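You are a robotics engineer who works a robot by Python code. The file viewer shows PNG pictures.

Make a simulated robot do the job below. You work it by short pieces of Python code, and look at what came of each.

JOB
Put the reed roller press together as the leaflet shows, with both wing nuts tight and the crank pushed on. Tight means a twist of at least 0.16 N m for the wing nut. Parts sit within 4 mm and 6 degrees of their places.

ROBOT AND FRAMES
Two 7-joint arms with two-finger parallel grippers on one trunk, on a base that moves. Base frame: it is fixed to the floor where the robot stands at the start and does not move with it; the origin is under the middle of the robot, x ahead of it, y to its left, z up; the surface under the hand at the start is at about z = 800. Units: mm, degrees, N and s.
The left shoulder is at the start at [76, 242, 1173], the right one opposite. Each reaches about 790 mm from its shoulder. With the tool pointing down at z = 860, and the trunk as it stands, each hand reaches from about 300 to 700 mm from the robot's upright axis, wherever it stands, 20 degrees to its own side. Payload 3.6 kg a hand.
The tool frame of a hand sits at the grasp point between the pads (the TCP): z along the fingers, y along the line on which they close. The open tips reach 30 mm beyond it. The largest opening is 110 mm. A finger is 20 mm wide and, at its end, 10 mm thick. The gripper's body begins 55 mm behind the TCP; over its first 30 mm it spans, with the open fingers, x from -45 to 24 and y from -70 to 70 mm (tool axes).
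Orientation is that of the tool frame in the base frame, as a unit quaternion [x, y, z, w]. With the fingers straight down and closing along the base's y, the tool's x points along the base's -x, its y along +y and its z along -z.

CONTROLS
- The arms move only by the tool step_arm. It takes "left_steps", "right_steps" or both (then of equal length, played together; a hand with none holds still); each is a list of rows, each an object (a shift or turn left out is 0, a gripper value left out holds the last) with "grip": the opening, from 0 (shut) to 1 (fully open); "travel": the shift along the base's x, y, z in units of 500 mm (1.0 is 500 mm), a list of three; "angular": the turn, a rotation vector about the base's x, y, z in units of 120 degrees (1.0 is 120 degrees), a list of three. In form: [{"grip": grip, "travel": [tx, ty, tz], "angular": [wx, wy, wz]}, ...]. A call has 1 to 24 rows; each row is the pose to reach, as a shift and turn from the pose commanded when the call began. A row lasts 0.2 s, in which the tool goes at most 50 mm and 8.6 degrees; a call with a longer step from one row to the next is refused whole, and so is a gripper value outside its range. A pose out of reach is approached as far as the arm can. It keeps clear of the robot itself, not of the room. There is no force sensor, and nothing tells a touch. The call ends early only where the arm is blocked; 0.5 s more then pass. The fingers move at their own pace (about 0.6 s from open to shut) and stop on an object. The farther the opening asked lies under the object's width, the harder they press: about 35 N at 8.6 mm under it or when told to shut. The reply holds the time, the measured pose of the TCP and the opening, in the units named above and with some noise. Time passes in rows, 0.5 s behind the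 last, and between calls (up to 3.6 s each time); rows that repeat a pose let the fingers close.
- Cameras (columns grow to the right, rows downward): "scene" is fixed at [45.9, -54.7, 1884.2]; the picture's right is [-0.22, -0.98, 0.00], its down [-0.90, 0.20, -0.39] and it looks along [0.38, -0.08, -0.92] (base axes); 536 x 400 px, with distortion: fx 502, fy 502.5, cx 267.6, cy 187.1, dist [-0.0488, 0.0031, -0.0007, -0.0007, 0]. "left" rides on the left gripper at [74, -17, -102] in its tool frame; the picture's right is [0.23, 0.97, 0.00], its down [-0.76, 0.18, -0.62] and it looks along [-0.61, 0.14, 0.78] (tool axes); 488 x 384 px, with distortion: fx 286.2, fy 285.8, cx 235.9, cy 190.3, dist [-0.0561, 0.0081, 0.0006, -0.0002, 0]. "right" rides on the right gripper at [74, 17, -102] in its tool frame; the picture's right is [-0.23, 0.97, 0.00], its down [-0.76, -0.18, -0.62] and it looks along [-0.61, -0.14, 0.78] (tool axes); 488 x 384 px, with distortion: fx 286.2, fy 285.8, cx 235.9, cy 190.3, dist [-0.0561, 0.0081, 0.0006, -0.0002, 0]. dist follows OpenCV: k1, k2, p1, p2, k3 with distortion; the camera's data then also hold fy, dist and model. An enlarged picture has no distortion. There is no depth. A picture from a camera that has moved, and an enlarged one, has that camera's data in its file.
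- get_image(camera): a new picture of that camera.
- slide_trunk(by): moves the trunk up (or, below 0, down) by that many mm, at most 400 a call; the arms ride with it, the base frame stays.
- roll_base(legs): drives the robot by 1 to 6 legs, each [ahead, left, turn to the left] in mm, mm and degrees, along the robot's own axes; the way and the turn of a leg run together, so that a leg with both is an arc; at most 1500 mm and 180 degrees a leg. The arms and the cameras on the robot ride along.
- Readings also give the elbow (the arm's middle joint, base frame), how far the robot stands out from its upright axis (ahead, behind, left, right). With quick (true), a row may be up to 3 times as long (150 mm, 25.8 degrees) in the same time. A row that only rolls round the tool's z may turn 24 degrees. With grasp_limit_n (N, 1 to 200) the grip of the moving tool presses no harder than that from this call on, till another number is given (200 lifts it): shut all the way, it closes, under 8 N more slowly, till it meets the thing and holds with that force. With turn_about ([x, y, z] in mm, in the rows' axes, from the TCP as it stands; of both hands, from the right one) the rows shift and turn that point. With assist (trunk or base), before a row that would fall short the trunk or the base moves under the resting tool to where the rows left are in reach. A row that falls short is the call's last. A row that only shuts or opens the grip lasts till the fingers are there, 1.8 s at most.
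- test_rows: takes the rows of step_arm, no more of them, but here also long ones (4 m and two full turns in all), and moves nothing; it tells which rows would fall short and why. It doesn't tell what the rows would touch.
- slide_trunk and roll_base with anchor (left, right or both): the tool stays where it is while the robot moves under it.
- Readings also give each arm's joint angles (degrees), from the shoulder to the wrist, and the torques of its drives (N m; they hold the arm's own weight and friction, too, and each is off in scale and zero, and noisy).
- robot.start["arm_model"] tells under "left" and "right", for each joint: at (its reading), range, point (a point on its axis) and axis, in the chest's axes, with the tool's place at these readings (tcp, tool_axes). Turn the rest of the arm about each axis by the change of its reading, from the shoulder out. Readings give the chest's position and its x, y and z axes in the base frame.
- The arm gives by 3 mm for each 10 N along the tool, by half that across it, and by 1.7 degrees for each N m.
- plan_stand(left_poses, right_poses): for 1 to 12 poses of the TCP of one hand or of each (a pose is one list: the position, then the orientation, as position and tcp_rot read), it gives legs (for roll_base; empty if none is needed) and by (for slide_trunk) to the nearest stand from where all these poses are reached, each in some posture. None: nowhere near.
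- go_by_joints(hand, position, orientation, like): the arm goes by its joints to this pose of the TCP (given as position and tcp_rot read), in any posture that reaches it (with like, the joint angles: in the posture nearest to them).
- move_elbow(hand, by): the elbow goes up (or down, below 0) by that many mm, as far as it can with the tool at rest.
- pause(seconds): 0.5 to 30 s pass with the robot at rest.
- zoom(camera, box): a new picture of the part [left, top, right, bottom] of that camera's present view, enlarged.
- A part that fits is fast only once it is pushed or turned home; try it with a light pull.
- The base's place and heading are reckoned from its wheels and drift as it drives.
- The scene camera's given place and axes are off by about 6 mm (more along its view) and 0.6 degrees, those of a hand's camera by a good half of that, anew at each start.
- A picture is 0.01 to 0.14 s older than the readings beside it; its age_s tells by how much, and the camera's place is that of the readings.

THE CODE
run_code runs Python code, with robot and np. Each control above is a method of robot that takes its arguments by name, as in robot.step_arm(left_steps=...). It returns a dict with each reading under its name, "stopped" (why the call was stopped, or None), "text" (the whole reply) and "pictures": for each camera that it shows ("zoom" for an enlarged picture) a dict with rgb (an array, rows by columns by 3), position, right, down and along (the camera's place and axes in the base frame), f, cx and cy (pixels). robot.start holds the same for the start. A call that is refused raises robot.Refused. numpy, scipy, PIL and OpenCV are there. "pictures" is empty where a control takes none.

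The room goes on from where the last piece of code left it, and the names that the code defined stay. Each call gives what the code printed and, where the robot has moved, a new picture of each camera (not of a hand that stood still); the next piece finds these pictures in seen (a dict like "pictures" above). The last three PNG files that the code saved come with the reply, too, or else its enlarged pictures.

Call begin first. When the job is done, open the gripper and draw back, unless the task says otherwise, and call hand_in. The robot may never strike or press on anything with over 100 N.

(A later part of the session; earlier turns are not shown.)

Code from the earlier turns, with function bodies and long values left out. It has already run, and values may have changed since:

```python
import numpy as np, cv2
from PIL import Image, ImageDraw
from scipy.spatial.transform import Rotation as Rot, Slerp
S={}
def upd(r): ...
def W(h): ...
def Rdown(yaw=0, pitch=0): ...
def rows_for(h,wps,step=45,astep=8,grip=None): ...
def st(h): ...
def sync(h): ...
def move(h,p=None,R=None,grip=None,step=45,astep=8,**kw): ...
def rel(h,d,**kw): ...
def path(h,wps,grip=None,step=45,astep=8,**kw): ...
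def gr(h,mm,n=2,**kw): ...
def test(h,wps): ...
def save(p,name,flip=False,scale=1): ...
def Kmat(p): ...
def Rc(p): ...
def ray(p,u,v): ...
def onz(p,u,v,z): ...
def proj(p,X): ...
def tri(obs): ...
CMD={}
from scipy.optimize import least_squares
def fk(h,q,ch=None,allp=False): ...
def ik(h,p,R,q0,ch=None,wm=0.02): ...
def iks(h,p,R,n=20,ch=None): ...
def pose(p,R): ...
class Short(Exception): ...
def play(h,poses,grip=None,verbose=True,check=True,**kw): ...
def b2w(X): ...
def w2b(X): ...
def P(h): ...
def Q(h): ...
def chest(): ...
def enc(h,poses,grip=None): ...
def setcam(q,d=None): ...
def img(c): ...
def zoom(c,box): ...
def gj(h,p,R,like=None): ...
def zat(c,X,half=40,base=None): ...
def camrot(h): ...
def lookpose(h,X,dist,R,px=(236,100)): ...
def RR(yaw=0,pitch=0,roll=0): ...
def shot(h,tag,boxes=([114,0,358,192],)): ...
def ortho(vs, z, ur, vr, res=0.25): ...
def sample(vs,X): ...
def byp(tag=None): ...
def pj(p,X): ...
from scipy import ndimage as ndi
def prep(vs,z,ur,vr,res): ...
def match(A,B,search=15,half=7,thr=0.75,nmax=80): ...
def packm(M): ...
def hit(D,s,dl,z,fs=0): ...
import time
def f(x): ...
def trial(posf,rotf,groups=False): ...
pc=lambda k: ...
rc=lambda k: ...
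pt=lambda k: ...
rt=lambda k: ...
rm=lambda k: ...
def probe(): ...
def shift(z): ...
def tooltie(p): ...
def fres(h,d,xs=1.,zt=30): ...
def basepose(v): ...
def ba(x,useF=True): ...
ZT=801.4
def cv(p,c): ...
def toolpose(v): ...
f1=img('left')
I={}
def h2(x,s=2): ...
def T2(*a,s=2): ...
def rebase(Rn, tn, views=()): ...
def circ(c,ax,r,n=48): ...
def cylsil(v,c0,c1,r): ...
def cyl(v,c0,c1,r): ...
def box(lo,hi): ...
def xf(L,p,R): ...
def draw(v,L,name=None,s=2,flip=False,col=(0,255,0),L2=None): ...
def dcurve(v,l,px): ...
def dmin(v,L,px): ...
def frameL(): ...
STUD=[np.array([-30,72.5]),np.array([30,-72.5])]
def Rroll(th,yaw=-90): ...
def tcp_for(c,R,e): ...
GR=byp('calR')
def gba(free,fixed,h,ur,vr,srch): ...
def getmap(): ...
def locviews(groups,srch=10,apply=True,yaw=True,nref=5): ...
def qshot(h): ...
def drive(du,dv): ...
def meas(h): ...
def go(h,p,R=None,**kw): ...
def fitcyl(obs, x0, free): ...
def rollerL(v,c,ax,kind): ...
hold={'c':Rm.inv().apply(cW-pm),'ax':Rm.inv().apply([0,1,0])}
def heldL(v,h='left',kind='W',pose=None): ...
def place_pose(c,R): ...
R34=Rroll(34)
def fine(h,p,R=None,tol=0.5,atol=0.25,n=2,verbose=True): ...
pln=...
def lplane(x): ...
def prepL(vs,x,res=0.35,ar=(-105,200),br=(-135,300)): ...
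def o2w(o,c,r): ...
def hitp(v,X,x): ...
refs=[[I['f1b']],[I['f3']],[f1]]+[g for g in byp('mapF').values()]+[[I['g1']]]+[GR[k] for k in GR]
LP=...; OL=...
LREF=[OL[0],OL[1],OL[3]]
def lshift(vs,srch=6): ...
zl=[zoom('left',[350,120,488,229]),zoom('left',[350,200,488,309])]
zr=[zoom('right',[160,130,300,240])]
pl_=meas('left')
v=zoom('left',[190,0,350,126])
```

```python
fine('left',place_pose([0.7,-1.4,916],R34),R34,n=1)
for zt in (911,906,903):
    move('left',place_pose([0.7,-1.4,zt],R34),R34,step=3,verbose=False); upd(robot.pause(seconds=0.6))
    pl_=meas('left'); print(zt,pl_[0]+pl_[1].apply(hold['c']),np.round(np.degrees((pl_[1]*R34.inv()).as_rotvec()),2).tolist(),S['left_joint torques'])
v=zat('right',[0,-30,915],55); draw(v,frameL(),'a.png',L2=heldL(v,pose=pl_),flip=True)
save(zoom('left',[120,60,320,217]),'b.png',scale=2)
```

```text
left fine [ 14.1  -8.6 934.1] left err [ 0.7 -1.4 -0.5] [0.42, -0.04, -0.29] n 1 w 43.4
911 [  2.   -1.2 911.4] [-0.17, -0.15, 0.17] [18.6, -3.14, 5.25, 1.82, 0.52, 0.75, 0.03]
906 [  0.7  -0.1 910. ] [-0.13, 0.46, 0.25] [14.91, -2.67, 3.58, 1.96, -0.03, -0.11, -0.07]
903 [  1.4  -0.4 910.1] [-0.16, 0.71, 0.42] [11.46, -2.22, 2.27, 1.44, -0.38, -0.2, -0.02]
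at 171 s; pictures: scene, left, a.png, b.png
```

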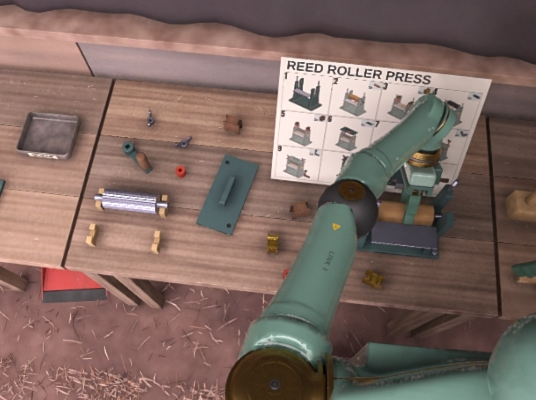

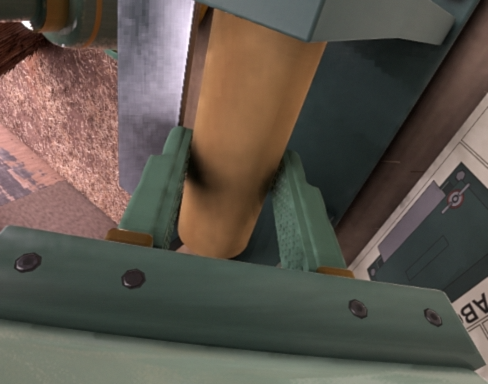

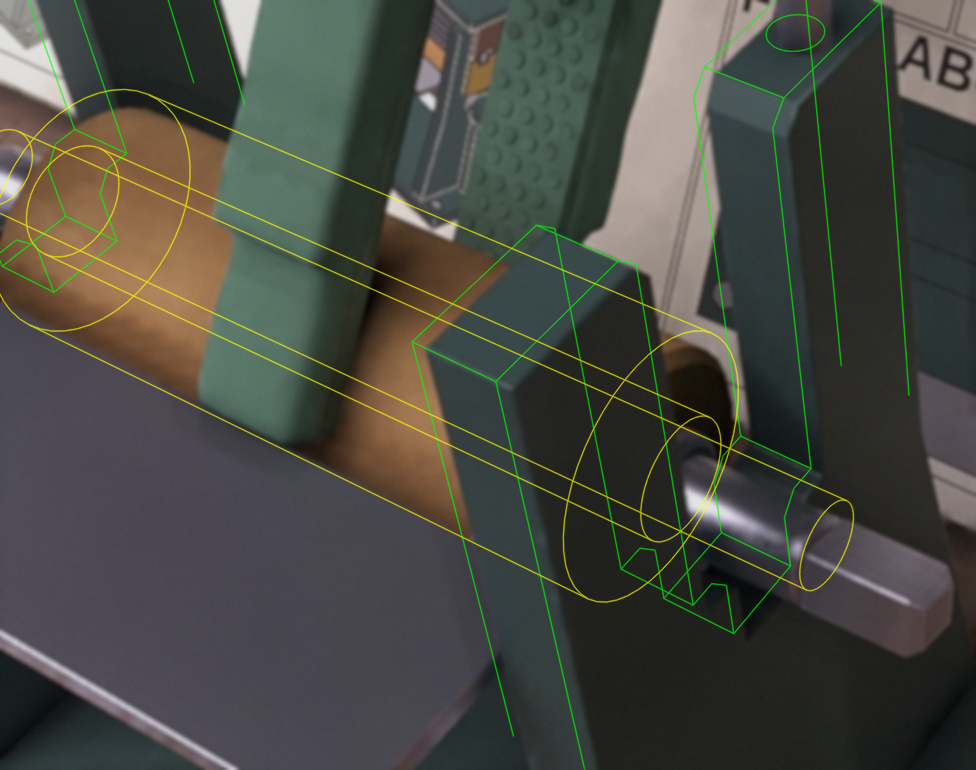

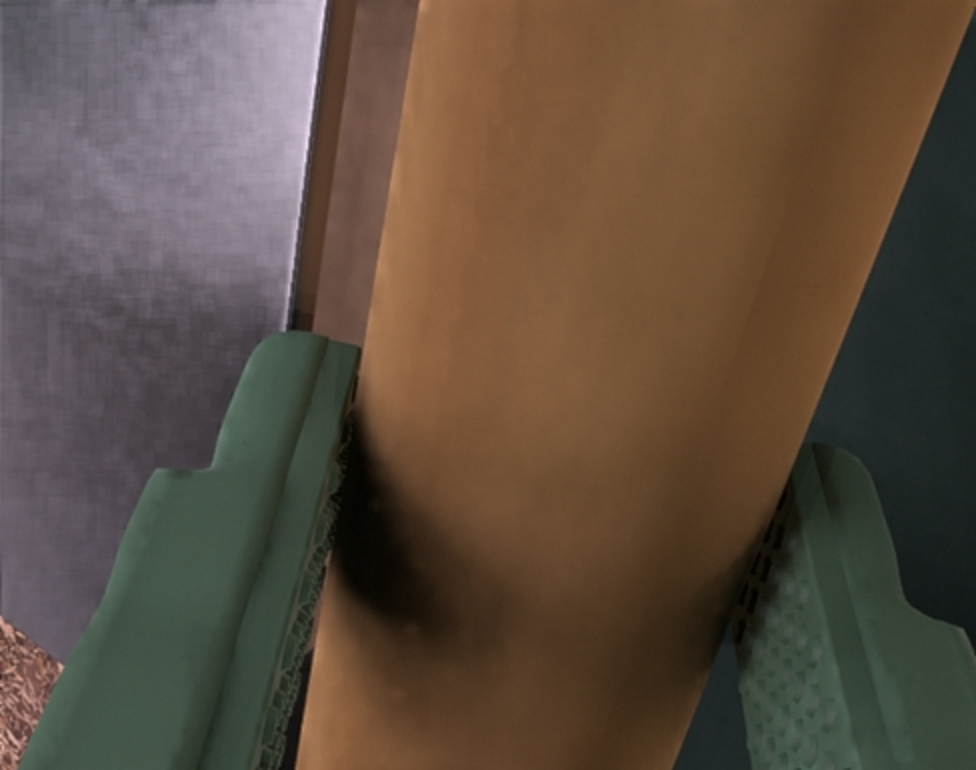

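```python
move('left',place_pose([0.3,-1.4,911],R34),R34,step=4,verbose=False); upd(robot.pause(seconds=0.6))
pl_=meas('left'); print(pl_[0]+pl_[1].apply(hold['c']),S['left_joint torques'])
ims=[]
for w in (44.5,48,52,58):
    gr('left',w,n=2,verbose=False); print(W('left'))
    v=zat('right',[0,-50,910],45); ims.append(draw(v,frameL(),s=1,flip=True,L2=rollerL(v,[0,0,900.5],[0,1,0],'W')))
Image.fromarray(np.vstack([np.hstack(ims[:2]),np.hstack(ims[2:])])).save('a.png')
```

```text
[  1.6  -0.2 911.2] [18.6, -3.77, 5.57, 1.67, 0.63, 0.78, 0.02]
44.9
48.8
52.5
58.0
at 175 s; pictures: scene, left, a.png
```

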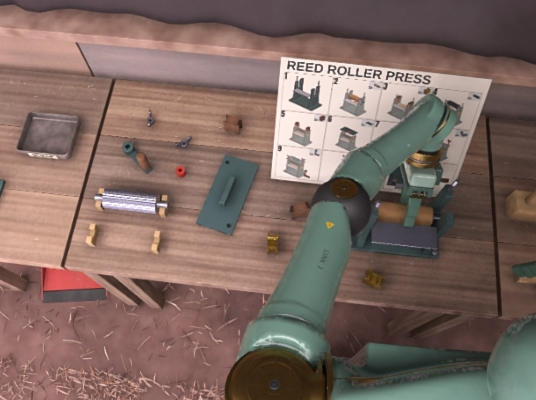

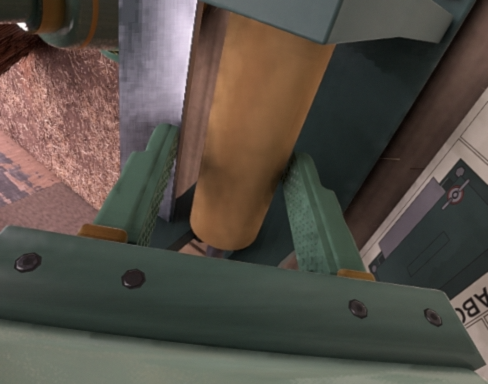

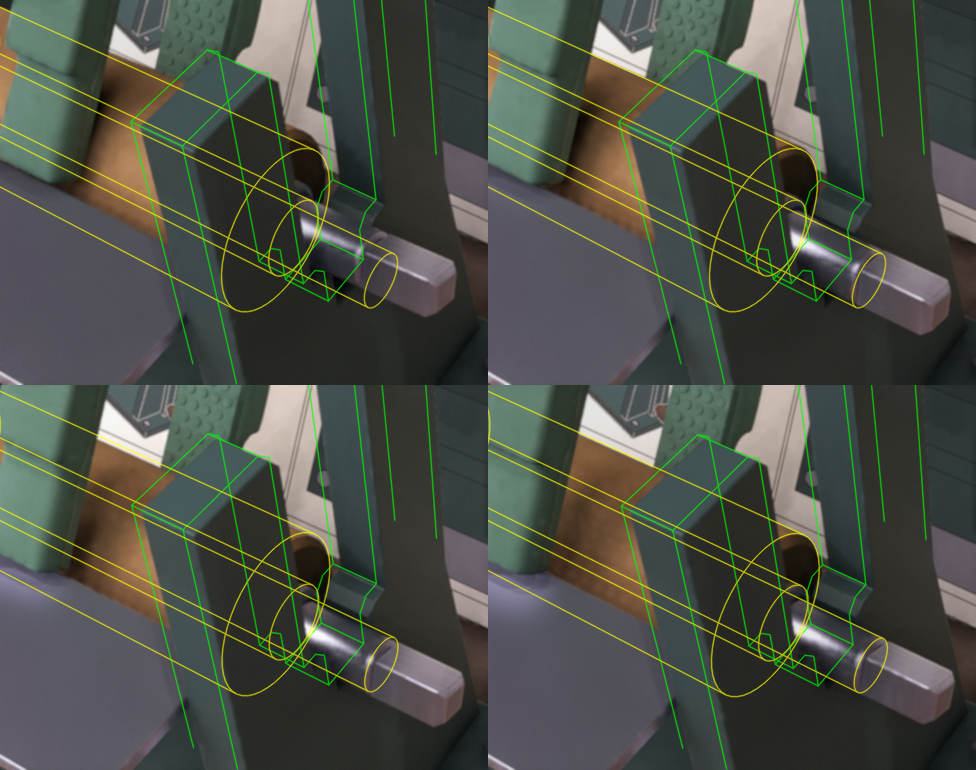

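```python
p0=CMD['left'][0]
path('left',[(p0-R34.apply([0,0,40]),R34),(p0-R34.apply([0,0,40])+[0,0,120],R34)],step=20)
R=RR(-70,5);p=lookpose('left',[0,10,910],330,R);print(p)
move('left',p,R,grip=1.0); upd(robot.pause(seconds=0.8))
v=zoom('left',[134,0,338,160]); I['k1']=v; draw(v,frameL(),'a.png',flip=True,L2=rollerL(v,[0,0,900.5],[0,1,0],'W'))
v=zat('right',[0,-60,910],45); draw(v,frameL(),'b.png',flip=True,L2=rollerL(v,[0,0,900.5],[0,1,0],'W'))
```

```text
left pos [  36.1   -5.4 1080.8] err [ 0.7  1.9 -1.9] rot err [-0.3 -0.3  0. ] w 58.0 J [  90.    -6.7  -87.8   37.9 -128.6  145.7   79.9]
[ -29.    61.7 1112. ]
left pos [ -29.6   63.7 1110.5] err [-0.5  2.  -1.5] rot err [-0.2 -0.3  0.1] w 110.1 J [  80.9   25.2  -69.   111.1 -144.8  129.6  144.7]
at 180 s; pictures: scene, left, a.png, b.png
```

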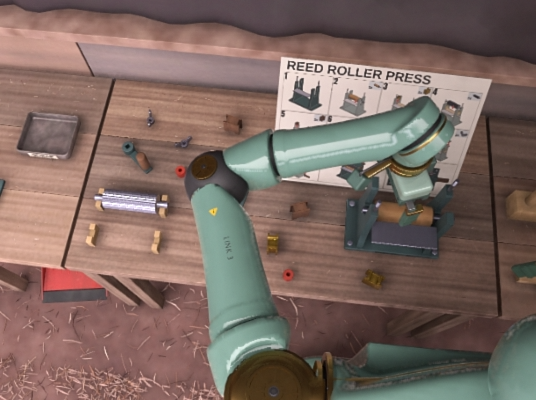

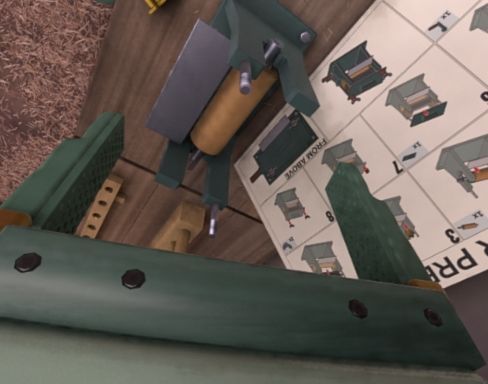

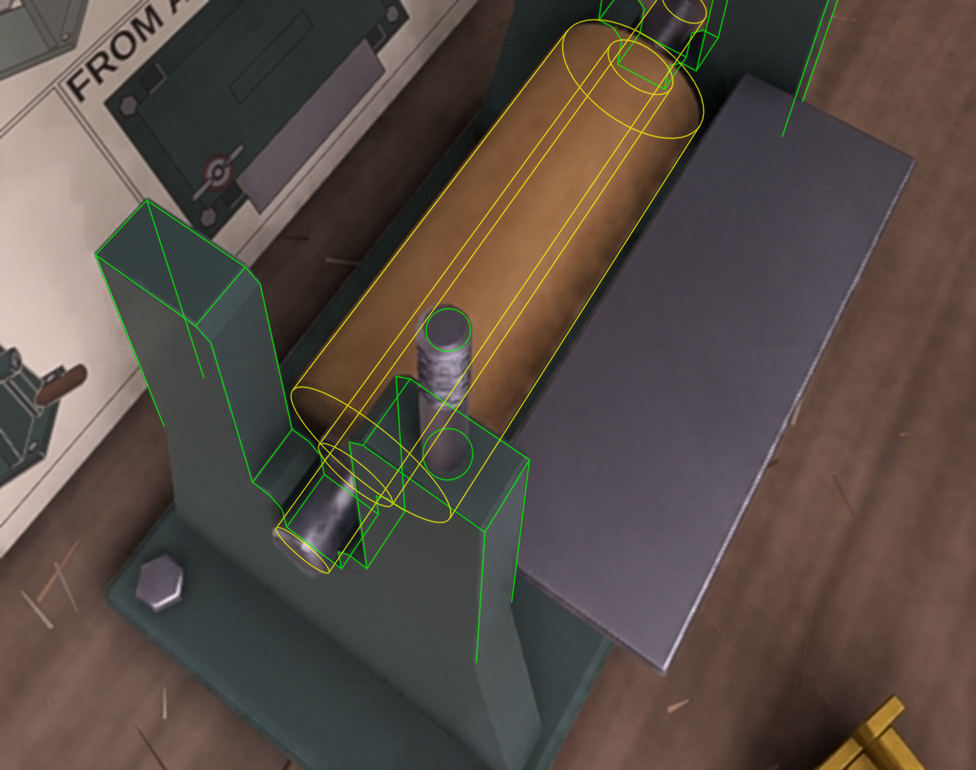

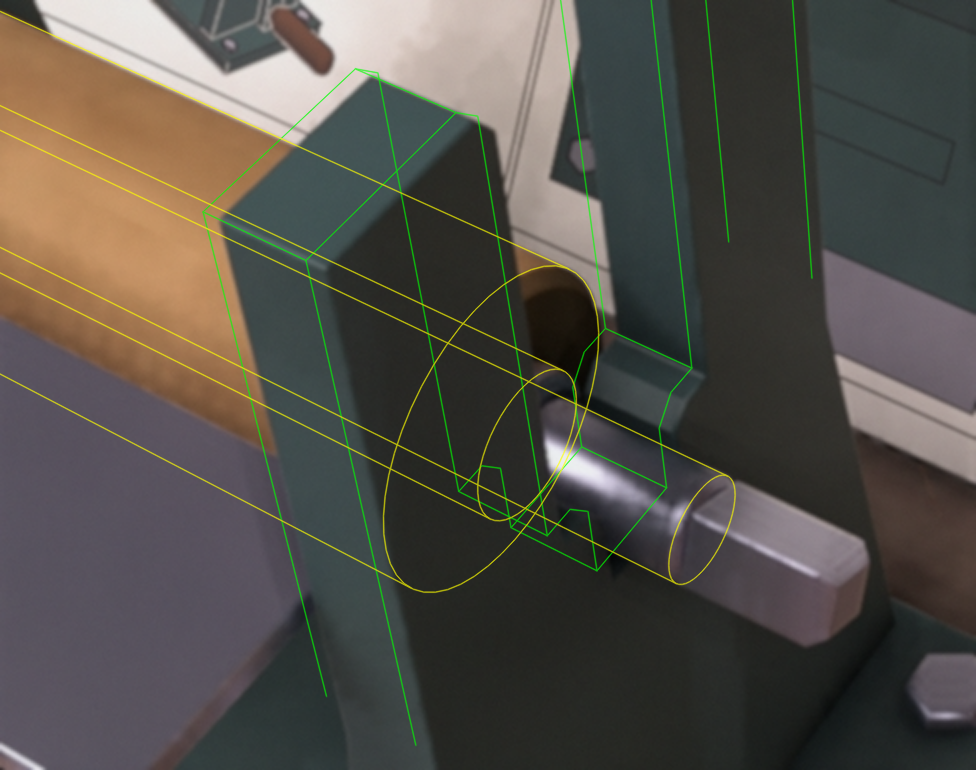

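```python
edg = r'''
def segs(L):
    out=[]
    for l in L:
        for i in range(len(l)-1): out.append((l[i],l[i+1]))
    return out
def frame_edges():
    E=[]
    for y0,y1 in ((66,79),(-79,-66)):
        for sg in (1,-1):
            for y in (y0,y1):
                E+=[((sg*41.4,y,915),(sg*41.4,y,978)),((sg*14.9,y,911),(sg*14.9,y,975)),((sg*40.4,y,979.3),(sg*19,y,979.3))]
            E+=[((sg*41.4,y0+1,979.3),(sg*41.4,y1-1,979.3)),((sg*17.9,y0+1,979.3),(sg*17.9,y1-1,979.3))]
    return [(np.array(a,float),np.array(b,float)) for a,b in E]
I3=Rot.identity()
def FBOX():
    B=[]
    for y0,y1 in ((66,79),(-79,-66)):
        B+=[((-41.4,y0,810),(-14.9,y1,976.5)),((14.9,y0,810),(41.4,y1,976.5)),((-41.4,y0,970),(-17.9,y1,979.3)),((17.9,y0,970),(41.4,y1,979.3)),((-20,y0,810),(20,y1,908))]
    B+=[((-74,-65,916),(-28.6,65,919.5))]+[((c[0]-4.5,c[1]-4.5,979),(c[0]+4.5,c[1]+4.5,1026)) for c in STUD]
    return [(np.zeros(3),I3,np.array(a,float),np.array(b,float)) for a,b in B]
EXTRA=[]   # assembled parts: (p,R,lo,hi)
HELD={'left':[],'right':[]}  # boxes in tool frame (lo,hi)
def gripboxes(h,pose,w):
    p,R=pose
    B=[((-12,w/2-1,-56),(12,w/2+17,32)),((-12,-w/2-17,-56),(12,-w/2+1,32)),((-47,-74,-130),(26,74,-53))]+HELD[h]
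    return [(p,R,np.array(a,float),np.array(b,float)) for a,b in B]
def visible(o,X,B,eps=0.6):
    vis=np.ones(len(X),bool)
    for p,R,lo,hi in B:
        o_=R.inv().apply(o-p);d=R.inv().apply(X-p)-o_;d[np.abs(d)<1e-9]=1e-9
        t0=(lo+eps-o_)/d;t1=(hi-eps-o_)/d
        tn=np.minimum(t0,t1).max(1);tf=np.maximum(t0,t1).min(1)
        vis&=~((tn<tf)&(tf>0)&(tn<1))
    return vis
def edgesamples(v,E,B,step=2.0,rad=4.0):
    X=[];Tn=[]
    for a,b in E:
        n=max(1,int(np.linalg.norm(b-a)/step));t=(np.arange(n)+.5)/n
        X+=list(a+np.outer(t,b-a));Tn+=[(b-a)/np.linalg.norm(b-a)]*n
    X=np.array(X);Tn=np.array(Tn);dep=(X-v['position'])@v['along']
    m=visible(v['position'],X,B)&(dep>20);X=X[m];Tn=Tn[m];dep=dep[m]
    if len(X)==0: return None
    q=proj(v,X);t2=proj(v,X+Tn*0.5)-q;ln=np.linalg.norm(t2,axis=1)
    H,Wd=v['rgb'].shape[:2];sc=v['f']/dep
    m=(q[:,0]>6)&(q[:,0]<Wd-7)&(q[:,1]>6)&(q[:,1]<H-7)&(ln>0.12*sc)
    if m.sum()==0: return None
    X,q,t2,sc=X[m],q[m],t2[m]/ln[m,None],sc[m];nn=np.c_[-t2[:,1],t2[:,0]]
    im=cv2.GaussianBlur(np.log(v['rgb'].astype(np.float32)+15),(0,0),0.9)
    ds=np.arange(-rad,rad+.01,0.05);pr=0
    for k in np.linspace(-0.7,0.7,5):
        pts=q[:,None]+nn[:,None]*(ds[None,:,None]*sc[:,None,None])+t2[:,None]*k*sc[:,None,None]
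        pr=pr+cv2.remap(im,pts[...,0].astype(np.float32),pts[...,1].astype(np.float32),cv2.INTER_LINEAR,borderMode=cv2.BORDER_REPLICATE)/5
    g=np.linalg.norm(ndi.gaussian_filter1d(pr,3,axis=1,order=1),axis=2)*20
    g=g/(np.maximum(ndi.maximum_filter1d(g,25,axis=1),0.25))
    return dict(X=X,q=q,n=nn,sc=sc,g=g,ds=ds,v=v)
def escore(Es,Jn,D_):
    s=0
    for e,J in zip(Es,Jn):
        off=J@D_.T  # samples x cand, mm along normal
        i=np.clip(np.round((off-e['ds'][0])/0.05).astype(int),0,len(e['ds'])-1)
        s=s+np.take_along_axis(e['g'],i,1).sum(0)
    return s
def fitshift(vs,E,B,rng=2.5,sig=1.0,verbose=True):
    # shift of the model (true = model+shift) as seen by the views
    Es=[e for e in (edgesamples(v,E(v) if callable(E) else E,B) for v in vs) if e];Jn=[]
    if not Es: print('no edges'); return np.zeros(3),[]
    for e in Es: Jn.append(np.stack([((proj(e['v'],e['X']+d)-e['q'])*e['n']).sum(1)/e['sc'] for d in np.eye(3)],1))
    N=sum(len(e['X']) for e in Es);best=np.zeros(3)
    for st_,r in ((0.25,rng),(0.06,0.36)):
        a=np.arange(-r,r+1e-6,st_);D_=np.stack(np.meshgrid(a,a,a),-1).reshape(-1,3)+best
        raw=escore(Es,Jn,D_)/N;s=raw-0.012*((D_/sig)**2).sum(1);k=s.argmax();best=D_[k]
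    if verbose: print('edge fit n',N,'shift',best.round(2).tolist(),'score %.2f vs %.2f'%(raw[k],escore(Es,Jn,np.zeros((1,3)))[0]/N))
    return best,Es
def allboxes(v):
    h=v['cam'];o='left' if h=='right' else 'right'
    return FBOX()+EXTRA+gripboxes(h,toolpose(v),v['w'])+gripboxes(o,(P(o),Q(o)),W(o))
def fedges(v):
    E=frame_edges()
    for c in STUD: E+=segs(cylsil(v,[c[0],c[1],982],[c[0],c[1],1022],3.8))
    return E
def lock(vs,E=None,**kw):
    if isinstance(vs,dict): vs=[vs]
    d,Es=fitshift(vs,E or fedges,[b for b in allboxes(vs[0])],**kw)
    for v in vs: v['p0']=v['p0']-d; setcam(v)
    return -d
'''
open('edg.py','w').write(edg); exec(edg)
ROLLBOX=(np.zeros(3),I3,np.array([-20,-60,880.]),np.array([20,60,921.])); EXTRA=[ROLLBOX]
t0=time.time()
v=zat('right',[0,-40,960],80); print(lock(v)); draw(v,frameL(),'a.png',flip=True)
v=zoom('left',[134,20,358,236]); print(lock(v)); draw(v,frameL(),'b.png',flip=True); print(time.time()-t0)
for k in ['f1','f1b','f3','f3z0','f3z1','g1','g1z']:
    print(k,end=' '); fitshift([I[k]],fedges,FBOX())
```

```text
edge fit n 384 shift [0.32, -1.81, -0.88] score 0.85 vs 0.28
[-0.3  1.8  0.9]
edge fit n 488 shift [0.5, -0.31, 0.0] score 0.73 vs 0.67
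[-0.5  0.3 -0. ]
5.103635311126709
f1 edge fit n 233 shift [-0.19, 0.19, 0.13] score 0.76 vs 0.74
f1b edge fit n 248 shift [-0.31, 0.56, 0.5] score 0.83 vs 0.80
f3 edge fit n 419 shift [0.19, 0.5, 0.32] score 0.76 vs 0.72
f3z0 edge fit n 243 shift [0.31, 0.56, 1.3] score 0.81 vs 0.68
f3z1 edge fit n 244 shift [0.25, 0.69, 0.69] score 0.84 vs 0.78
g1 edge fit n 484 shift [0.75, -0.56, -0.12] score 0.69 vs 0.54
g1z edge fit n 184 shift [0.31, -0.69, 0.13] score 0.73 vs 0.26
at 180 s; pictures: a.png, b.png
```

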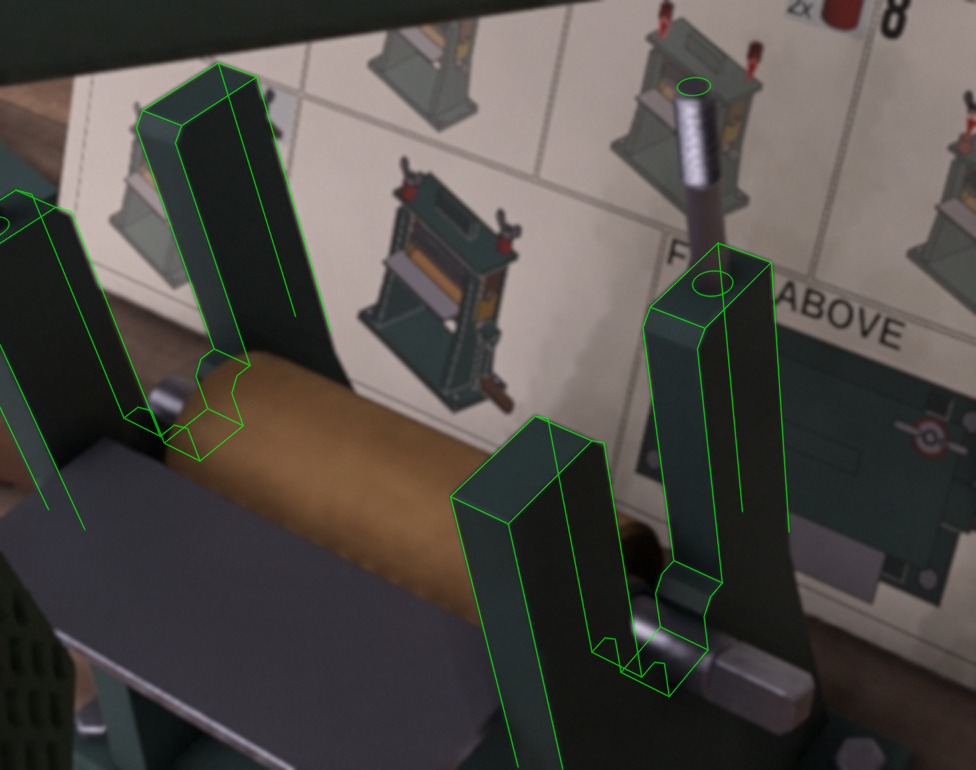

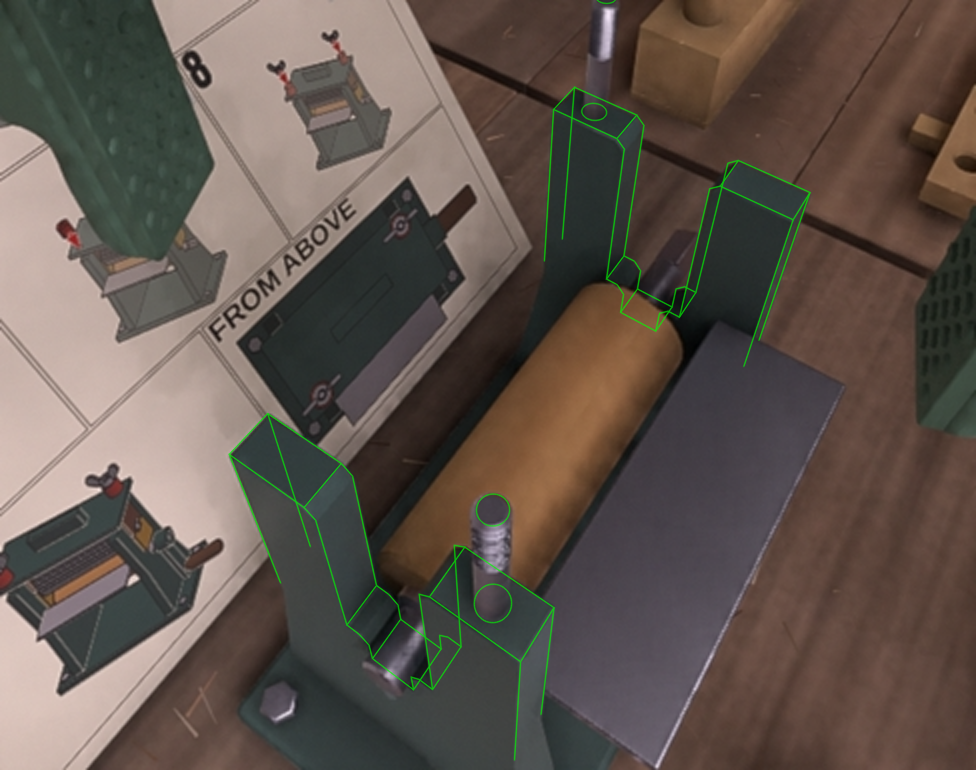

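```python
FD=dict(yi=66.,yo=79.,uo=41.4,us=14.9,zt=979.3)
def frame_edges():
    E=[];yi,yo,uo,us,zt=[FD[k] for k in('yi','yo','uo','us','zt')]
    for y0,y1 in ((yi,yo),(-yo,-yi)):
        for sg in (1,-1):
            for y in (y0,y1):
                E+=[((sg*uo,y,915),(sg*uo,y,978)),((sg*us,y,911),(sg*us,y,975)),((sg*40.4,y,zt),(sg*19,y,zt))]
            E+=[((sg*uo,y0+1,zt),(sg*uo,y1-1,zt)),((sg*(us+3),y0+1,zt),(sg*(us+3),y1-1,zt))]
    return [(np.array(a,float),np.array(b,float)) for a,b in E]
vv=[dict(I[k]) for k in ['f1','f1b','f3z0','f3z1','g1z','g1']]+[dict(v)]
for it in range(2):
    for q in vv:
        d,_=fitshift([q],fedges,FBOX()+EXTRA,verbose=False,rng=1.5); q['p0']=q['p0']-d; setcam(q)
    for k in FD:
        x0=FD[k];sc_=[]
        for dx in np.arange(-0.9,0.91,0.15):
            FD[k]=x0+dx;sc_.append(np.mean(np.concatenate([edgesamples(q,frame_edges(),FBOX()+EXTRA,step=4,rad=1.0)['g'][:,20] for q in vv])))
        FD[k]=x0-0.9+0.15*int(np.argmax(sc_))
    print(FD,max(sc_))
R=RR(-60,0);p=lookpose('left',[-70,276,820],250,R);print(p)
path('left',[([-60,250,1090],R),(p,R)]); upd(robot.pause(seconds=0.8))
I['b1a']=zat('left',[-70,276,820],45); save(I['b1a'],'a.png',scale=2); I['n1a']=zat('left',[17,227,820],45); save(I['n1a'],'b.png',scale=2)
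```

```text
{'yi': 65.85, 'yo': 79.14999999999999, 'uo': 41.4, 'us': 15.05, 'zt': 979.4499999999999} 0.77629894
{'yi': 65.85, 'yo': 79.14999999999999, 'uo': 41.4, 'us': 15.05, 'zt': 979.4499999999999} 0.7818106
[-79.2 285.6 951.6]
left pos [-80.4 287.2 949.7] err [-1.2  1.6 -1.9] rot err [ 0.   0.  -0.1] w 110.1 J [  52.    63.9  -66.8  122.  -146.   103.7  142. ]
at 184 s; pictures: scene, left, a.png, b.png
```

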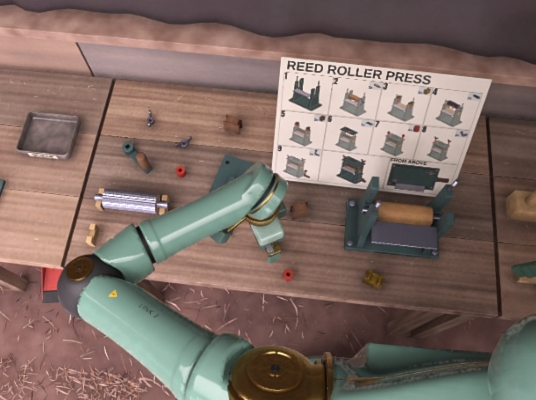

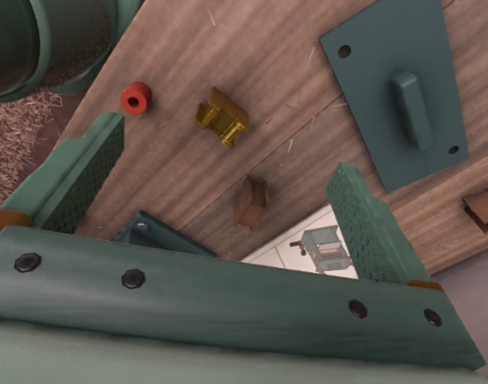

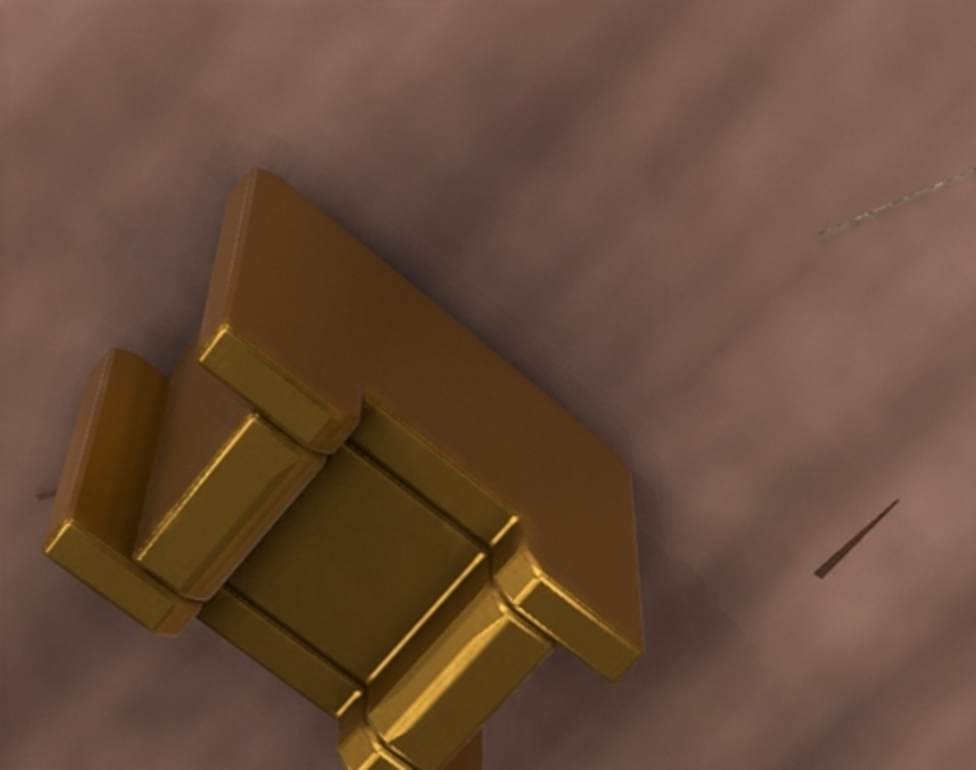

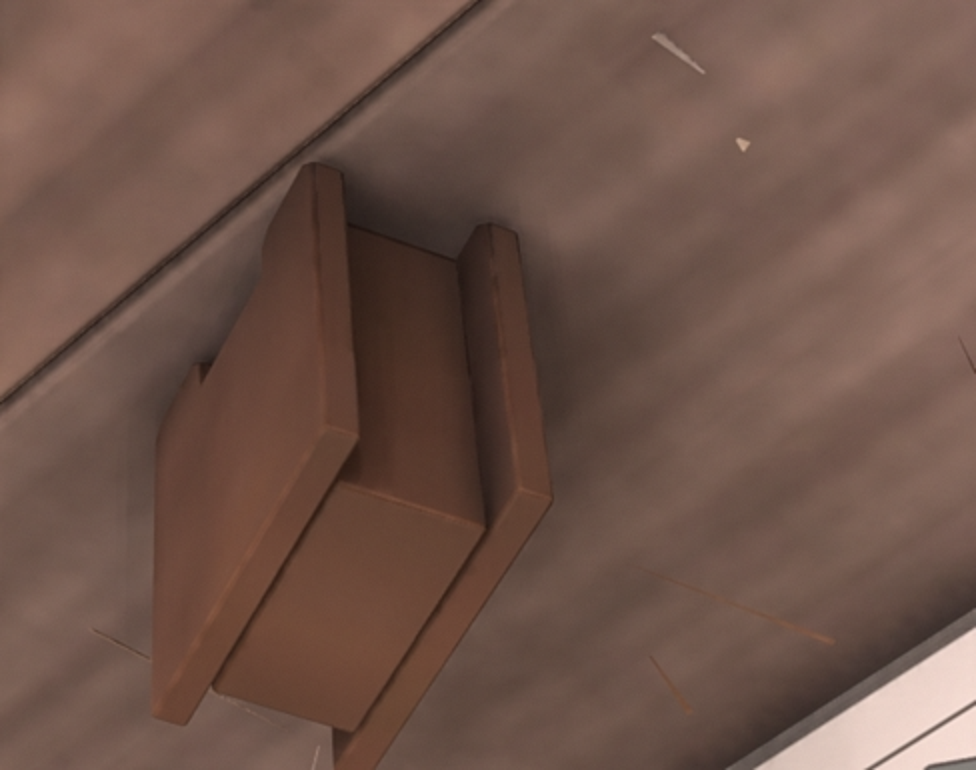

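```python
I['b1a']=zat('left',[-62,270,822],42); save(I['b1a'],'a.png',scale=2); I['red1a']=zat('left',[-128,232,812],35)
R=RR(-140,5);p=lookpose('left',[-40,262,820],250,R);print(p)
move('left',p,R); upd(robot.pause(seconds=0.8))
I['b1b']=zat('left',[-62,270,822],42); save(I['b1b'],'b.png',scale=2); I['n1b']=zat('left',[20,222,820],42); save(I['n1b'],'c.png',scale=2); I['red1b']=zat('left',[-128,232,812],35)
```

```text
[-23.4 280.  949.9]
left pos [-19.7 280.7 950.8] err [3.7 0.7 0.9] rot err [-0.2  0.3 -0.3] w 110.1 J [  66.6   56.9  -78.4  105.5 -132.9   99.4   56.1]
at 187 s; pictures: scene, left, a.png, b.png, c.png
```

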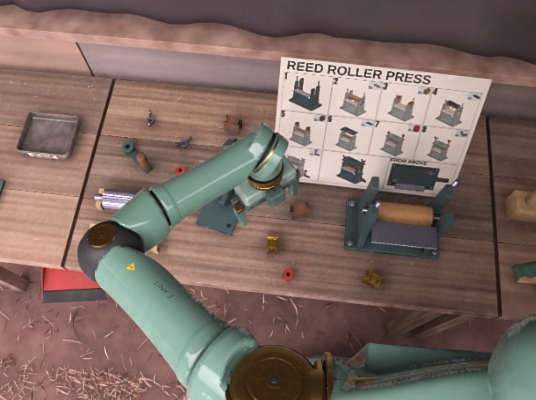

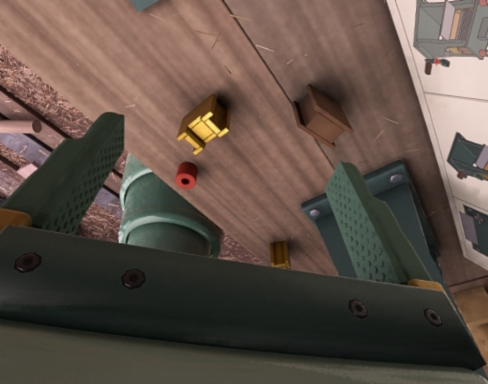

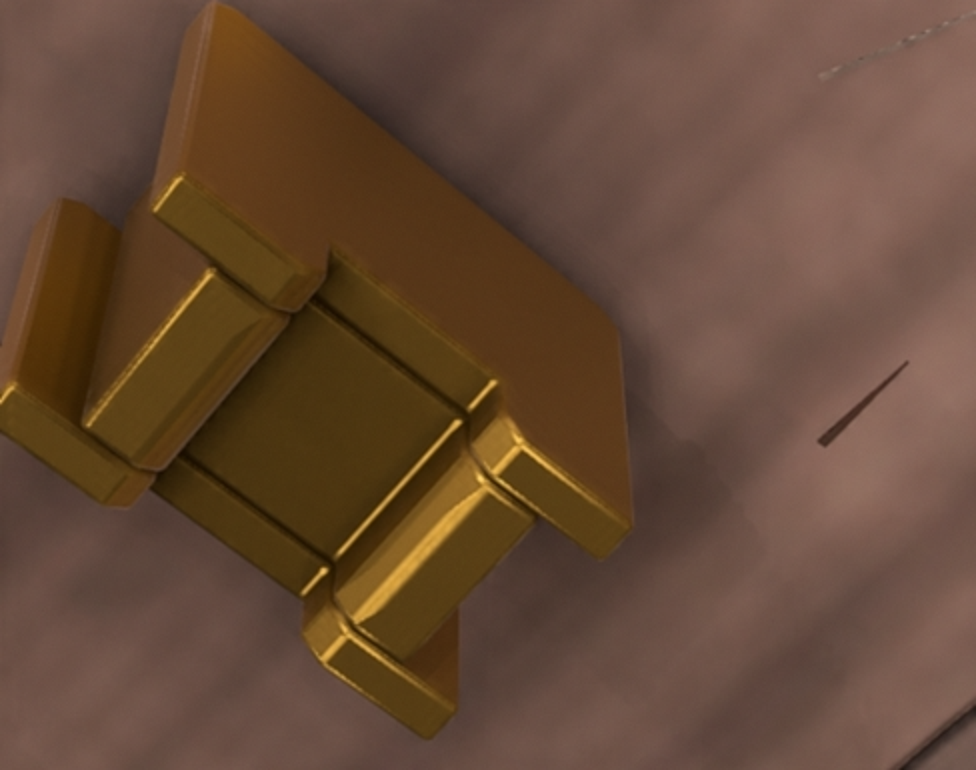

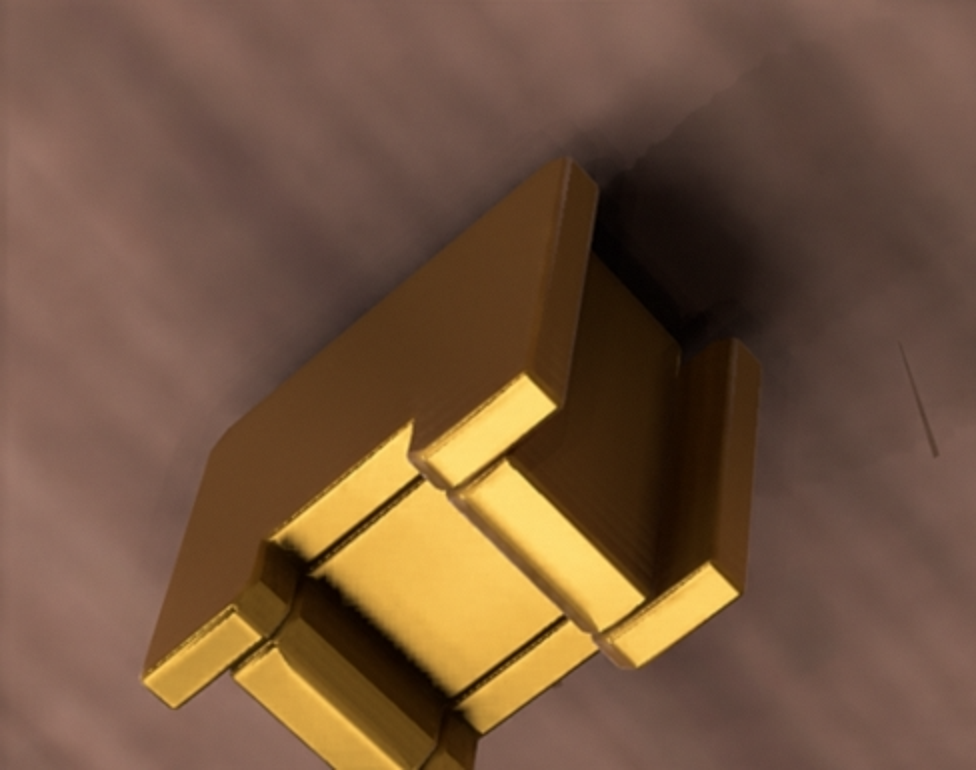

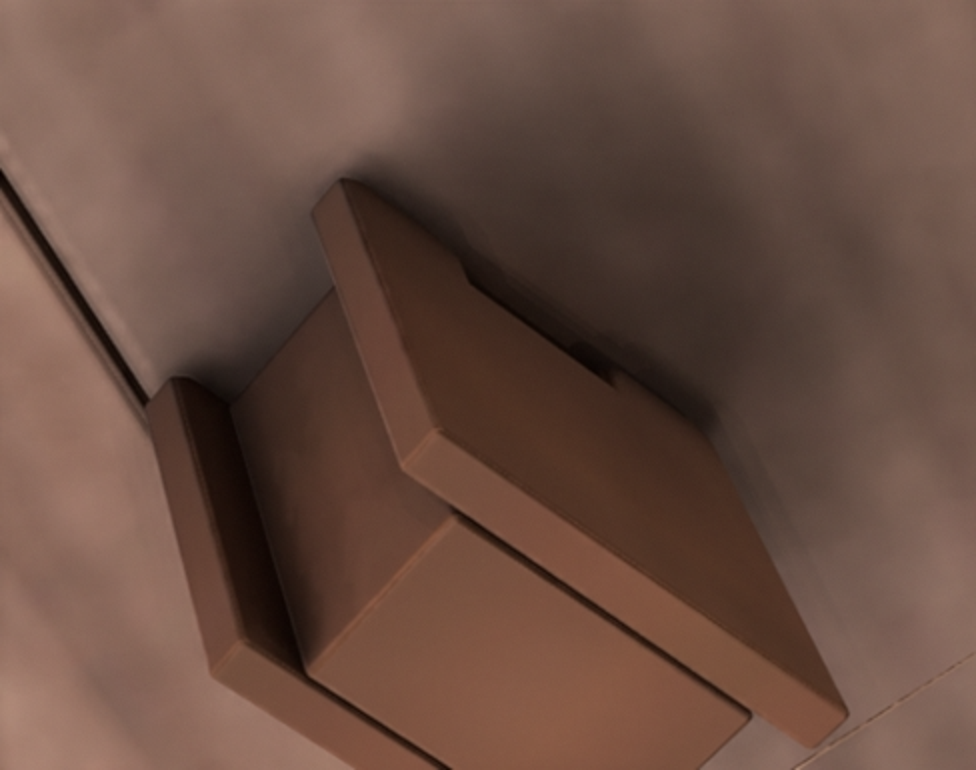

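```python
B1={'L f out':((181,173),(141,683)),'L f in':((153,213),(177,711)),'L r out':((634,524),(526,373)),'L r in':((604,560),(559,407)),'R r in':((458,708),(709,562)),'R r out':((428,741),(741,596)),'core fL':((212,267),(233,673)),'core rL':((534,518),(510,458)),'bot f':((218,2),(212,450)),'bot r':((621,335),(568,156)),'notch f':((333,243),(270,540)),'notch r':((497,381),(412,420))}
for k,(a,b) in B1.items(): print(k,*T2(('b1a',*a),('b1b',*b)))
N1={'F out':((327,428),(211,674)),'F in':((358,437),(243,640)),'R in':((519,489),(401,468)),'R out':((553,498),(437,427)),'core F':((340,481),(307,671)),'core R':((486,527),(456,514)),'core R far':((355,733),(752,716)),'bot Rout':((519,232),(344,178))}
for k,(a,b) in N1.items(): print(k,*T2(('n1a',*a),('n1b',*b)))
print(onz(I['n1a'],h2(153),h2(715),835),onz(I['n1b'],h2(849),h2(714),835))
```

```text
L f out [-91.3 272.9 838.3] [0.24, 0.24]
L f in [-90.9 269.5 838.3] [0.22, 0.22]
L r out [-52.3 275.2 837.9] [0.21, 0.21]
L r in [-52.  272.  838.2] [0.26, 0.26]
R r in [-51.3 256.3 838. ] [0.26, 0.26]
R r out [-51.  252.8 838.2] [0.24, 0.24]
core fL [-85.6 269.2 837.6] [0.27, 0.27]
core rL [-57.6 270.7 837.6] [0.27, 0.27]
bot f [-91.  273.  805.5] [0.33, 0.33]
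bot r [-51.9 275.1 805.5] [0.4, 0.4]
notch f [-79.2 273.5 831. ] [0.13, 0.13]
notch r [-64.3 274.3 830.9] [0.5, 0.5]
F out [ -3.2 225.3 840.6] [0.2, 0.2]
F in [ -0.1 226.1 840.1] [0.18, 0.18]
R in [ 14.6 231.7 840.1] [0.16, 0.16]
R out [ 17.8 232.8 839.8] [0.14, 0.14]
core F [  2.3 221.4 840.2] [0.13, 0.13]
core R [ 16.  226.3 839.8] [0.1, 0.1]
core R far [ 26.1 199.7 840.1] [0.11, 0.11]
bot Rout [ 17.9 232.9 800.4] [0.05, 0.05]
[ 14.1 184.2 835. ] [ 31.7 192.1 835. ]
at 187 s; pictures: none, as the robot has not moved
```

```python
def blockL(kind='brass'):
    H=36.7 if kind=='brass' else 38.7; z0=3. if kind=='brass' else 0.
    L=[]
    for s_ in (1,-1): L+=box((-19.7,min(s_*7.85,s_*11.25),z0),(19.7,max(s_*7.85,s_*11.25),H))
    return L+box((-14.2,-7.85,0),(14.2,7.85,H-0.3))
def Rz(a): return Rot.from_euler('z',a,degrees=True)
def Ry(a): return Rot.from_euler('y',a,degrees=True)
pb=np.array([-71.2,262.9,ZT]);Rb=Rz(3.4)
Rg=Rb*Ry(18)*RR(180); tip=pb+Rb.apply([-3,0,36.7-16]); pg=tip-Rg.apply([0,0,30])
move('left',pg+[0,0,60],Rg,grip=42/110)
fine('left',pg+[0,0,28],Rg)
v=zat('left',pb+[0,0,25],70); draw(v,xf(blockL(),pb,Rb),'a.png')
```

```text
left pos [-63.2 263.5 911.1] err [1.7 0.2 0.5] rot err [-0.2  0.2 -0.2] w 42.1 J [  68.6   51.6  -88.6  100.7 -127.2  103.1   19.3]
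left fine [-63.8 263.9 878.2] left err [ 1.1  0.6 -0.4] [-0.28, 0.13, -0.02] n 2 w 42.1
at 192 s; pictures: scene, left, a.png
```

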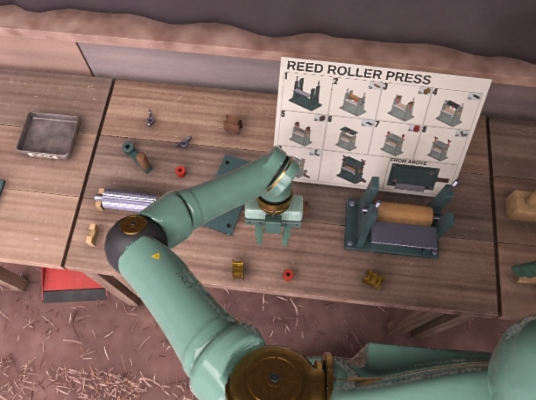

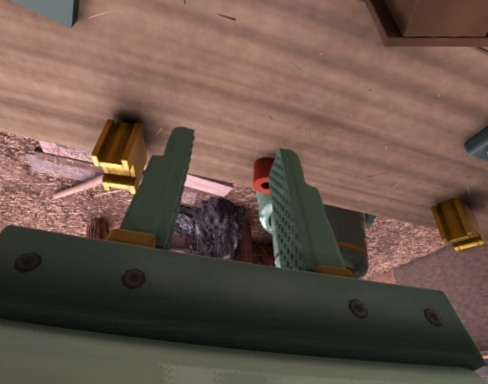

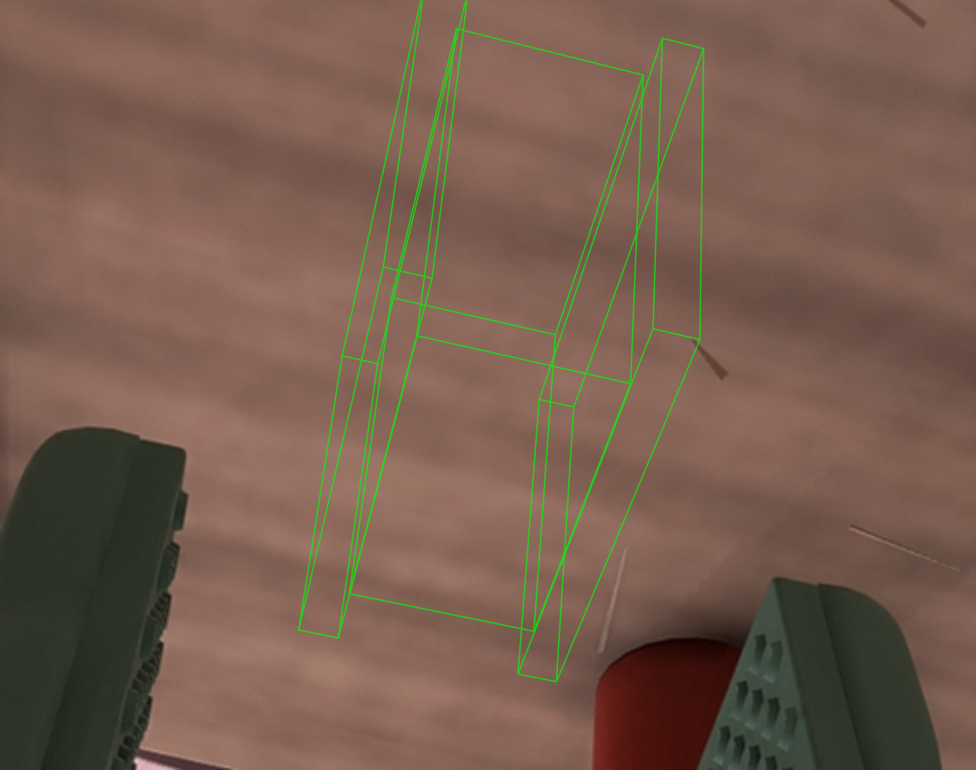

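```python
sc=img('scene'); print(onz(sc,273,243,820),onz(sc,237,269,820))
est=pb+onz(sc,237,269,820)-onz(sc,273,243,820); est[2]=ZT; print(est)
rel('left',[0,0,70])
R=Ry(5)*RR(185);p=lookpose('left',est+[0,0,20],240,R);print(p)
move('left',p,R); upd(robot.pause(seconds=0.8))
I['b1c']=zat('left',est+[0,0,20],55); save(I['b1c'],'a.png',scale=2)
```

```text
[-73.6 277.  820. ] [-141.1  346.9  820. ]
[-138.8  332.8  801.4]
left pos [-63.5 263.5 947. ] err [ 0.4 -0.4 -1.2] rot err [ 0.  -0.1  0.1] w 42.1 J [  72.6   53.5  -88.   104.7 -126.3  107.5   19.4]
[-119.   336.   942.3]
left pos [-120.3  336.6  939.9] err [-1.3  0.6 -2.4] rot err [-0.  -0.5  0.1] w 42.1 J [  64.8   75.   -86.3  123.6 -134.3   91.4   27.8]
at 195 s; pictures: scene, left, a.png
```

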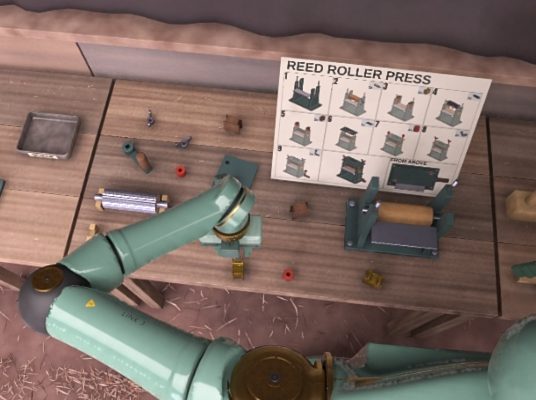

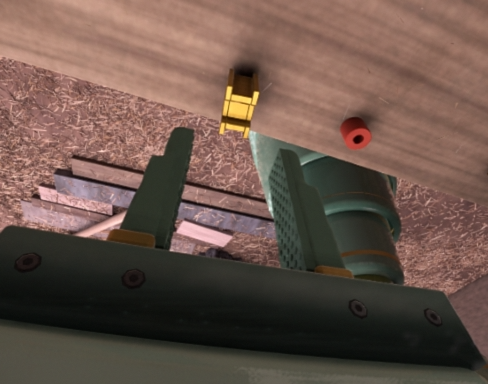

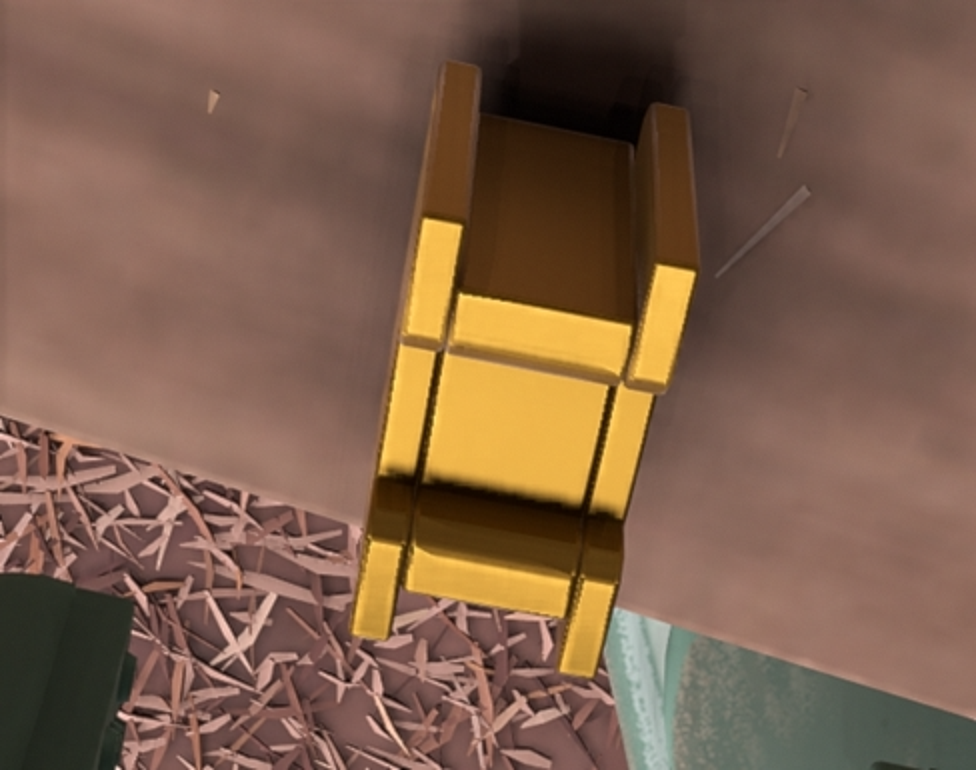

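```python
def fitblock(v,pts,H=36.7,x0=(0,0,0),s=2):
    # pts: ((a,b) block coordinates of top corners, pixel)
    def F(x): return np.concatenate([proj(v,Rz(x[2]).apply([a,b,H])+[x[0],x[1],ZT])[0]-[h2(u,s),h2(w,s)] for (a,b),(u,w) in pts])
    r=least_squares(F,x0); print(r.x.round(2).tolist(),r.fun); return np.array([r.x[0],r.x[1],ZT]),Rz(r.x[2])
pb,Rb=fitblock(I['b1c'],[((19.7,11.25),(422,216)),((19.7,-11.25),(698,269)),((-19.7,11.25),(351,635)),((-19.7,-11.25),(595,677))],x0=(-138,332,3))
draw(I['b1c'],xf(blockL(),pb,Rb),'a.png')
Rg=Rb*Ry(18)*RR(180); tip=pb+Rb.apply([-3,0,36.7-16]); pg=tip-Rg.apply([0,0,30])
move('left',pg+[0,0,32],Rg,step=25)
fine('left',pg+[0,0,30],Rg,n=1)
v=zat('left',pb+[0,0,25],70); draw(v,xf(blockL(),pb,Rb),'b.png')
```

```text
[-136.38, 330.66, 8.02] [-0.5 -1.3  0.7 -0.8 -0.6  1.1  0.4  1.7]
left pos [-129.7  331.6  880.6] err [ 0.5  0.1 -2. ] rot err [0.3 0.3 0.2] w 42.1 J [  60.3   66.   -88.8  108.7 -127.1   93.1   22.7]
left fine [-129.9  332.1  881.6] left err [0.3 0.5 0.9] [-0.11, -0.0, 0.08] n 1 w 42.1
at 198 s; pictures: scene, left, a.png, b.png
```

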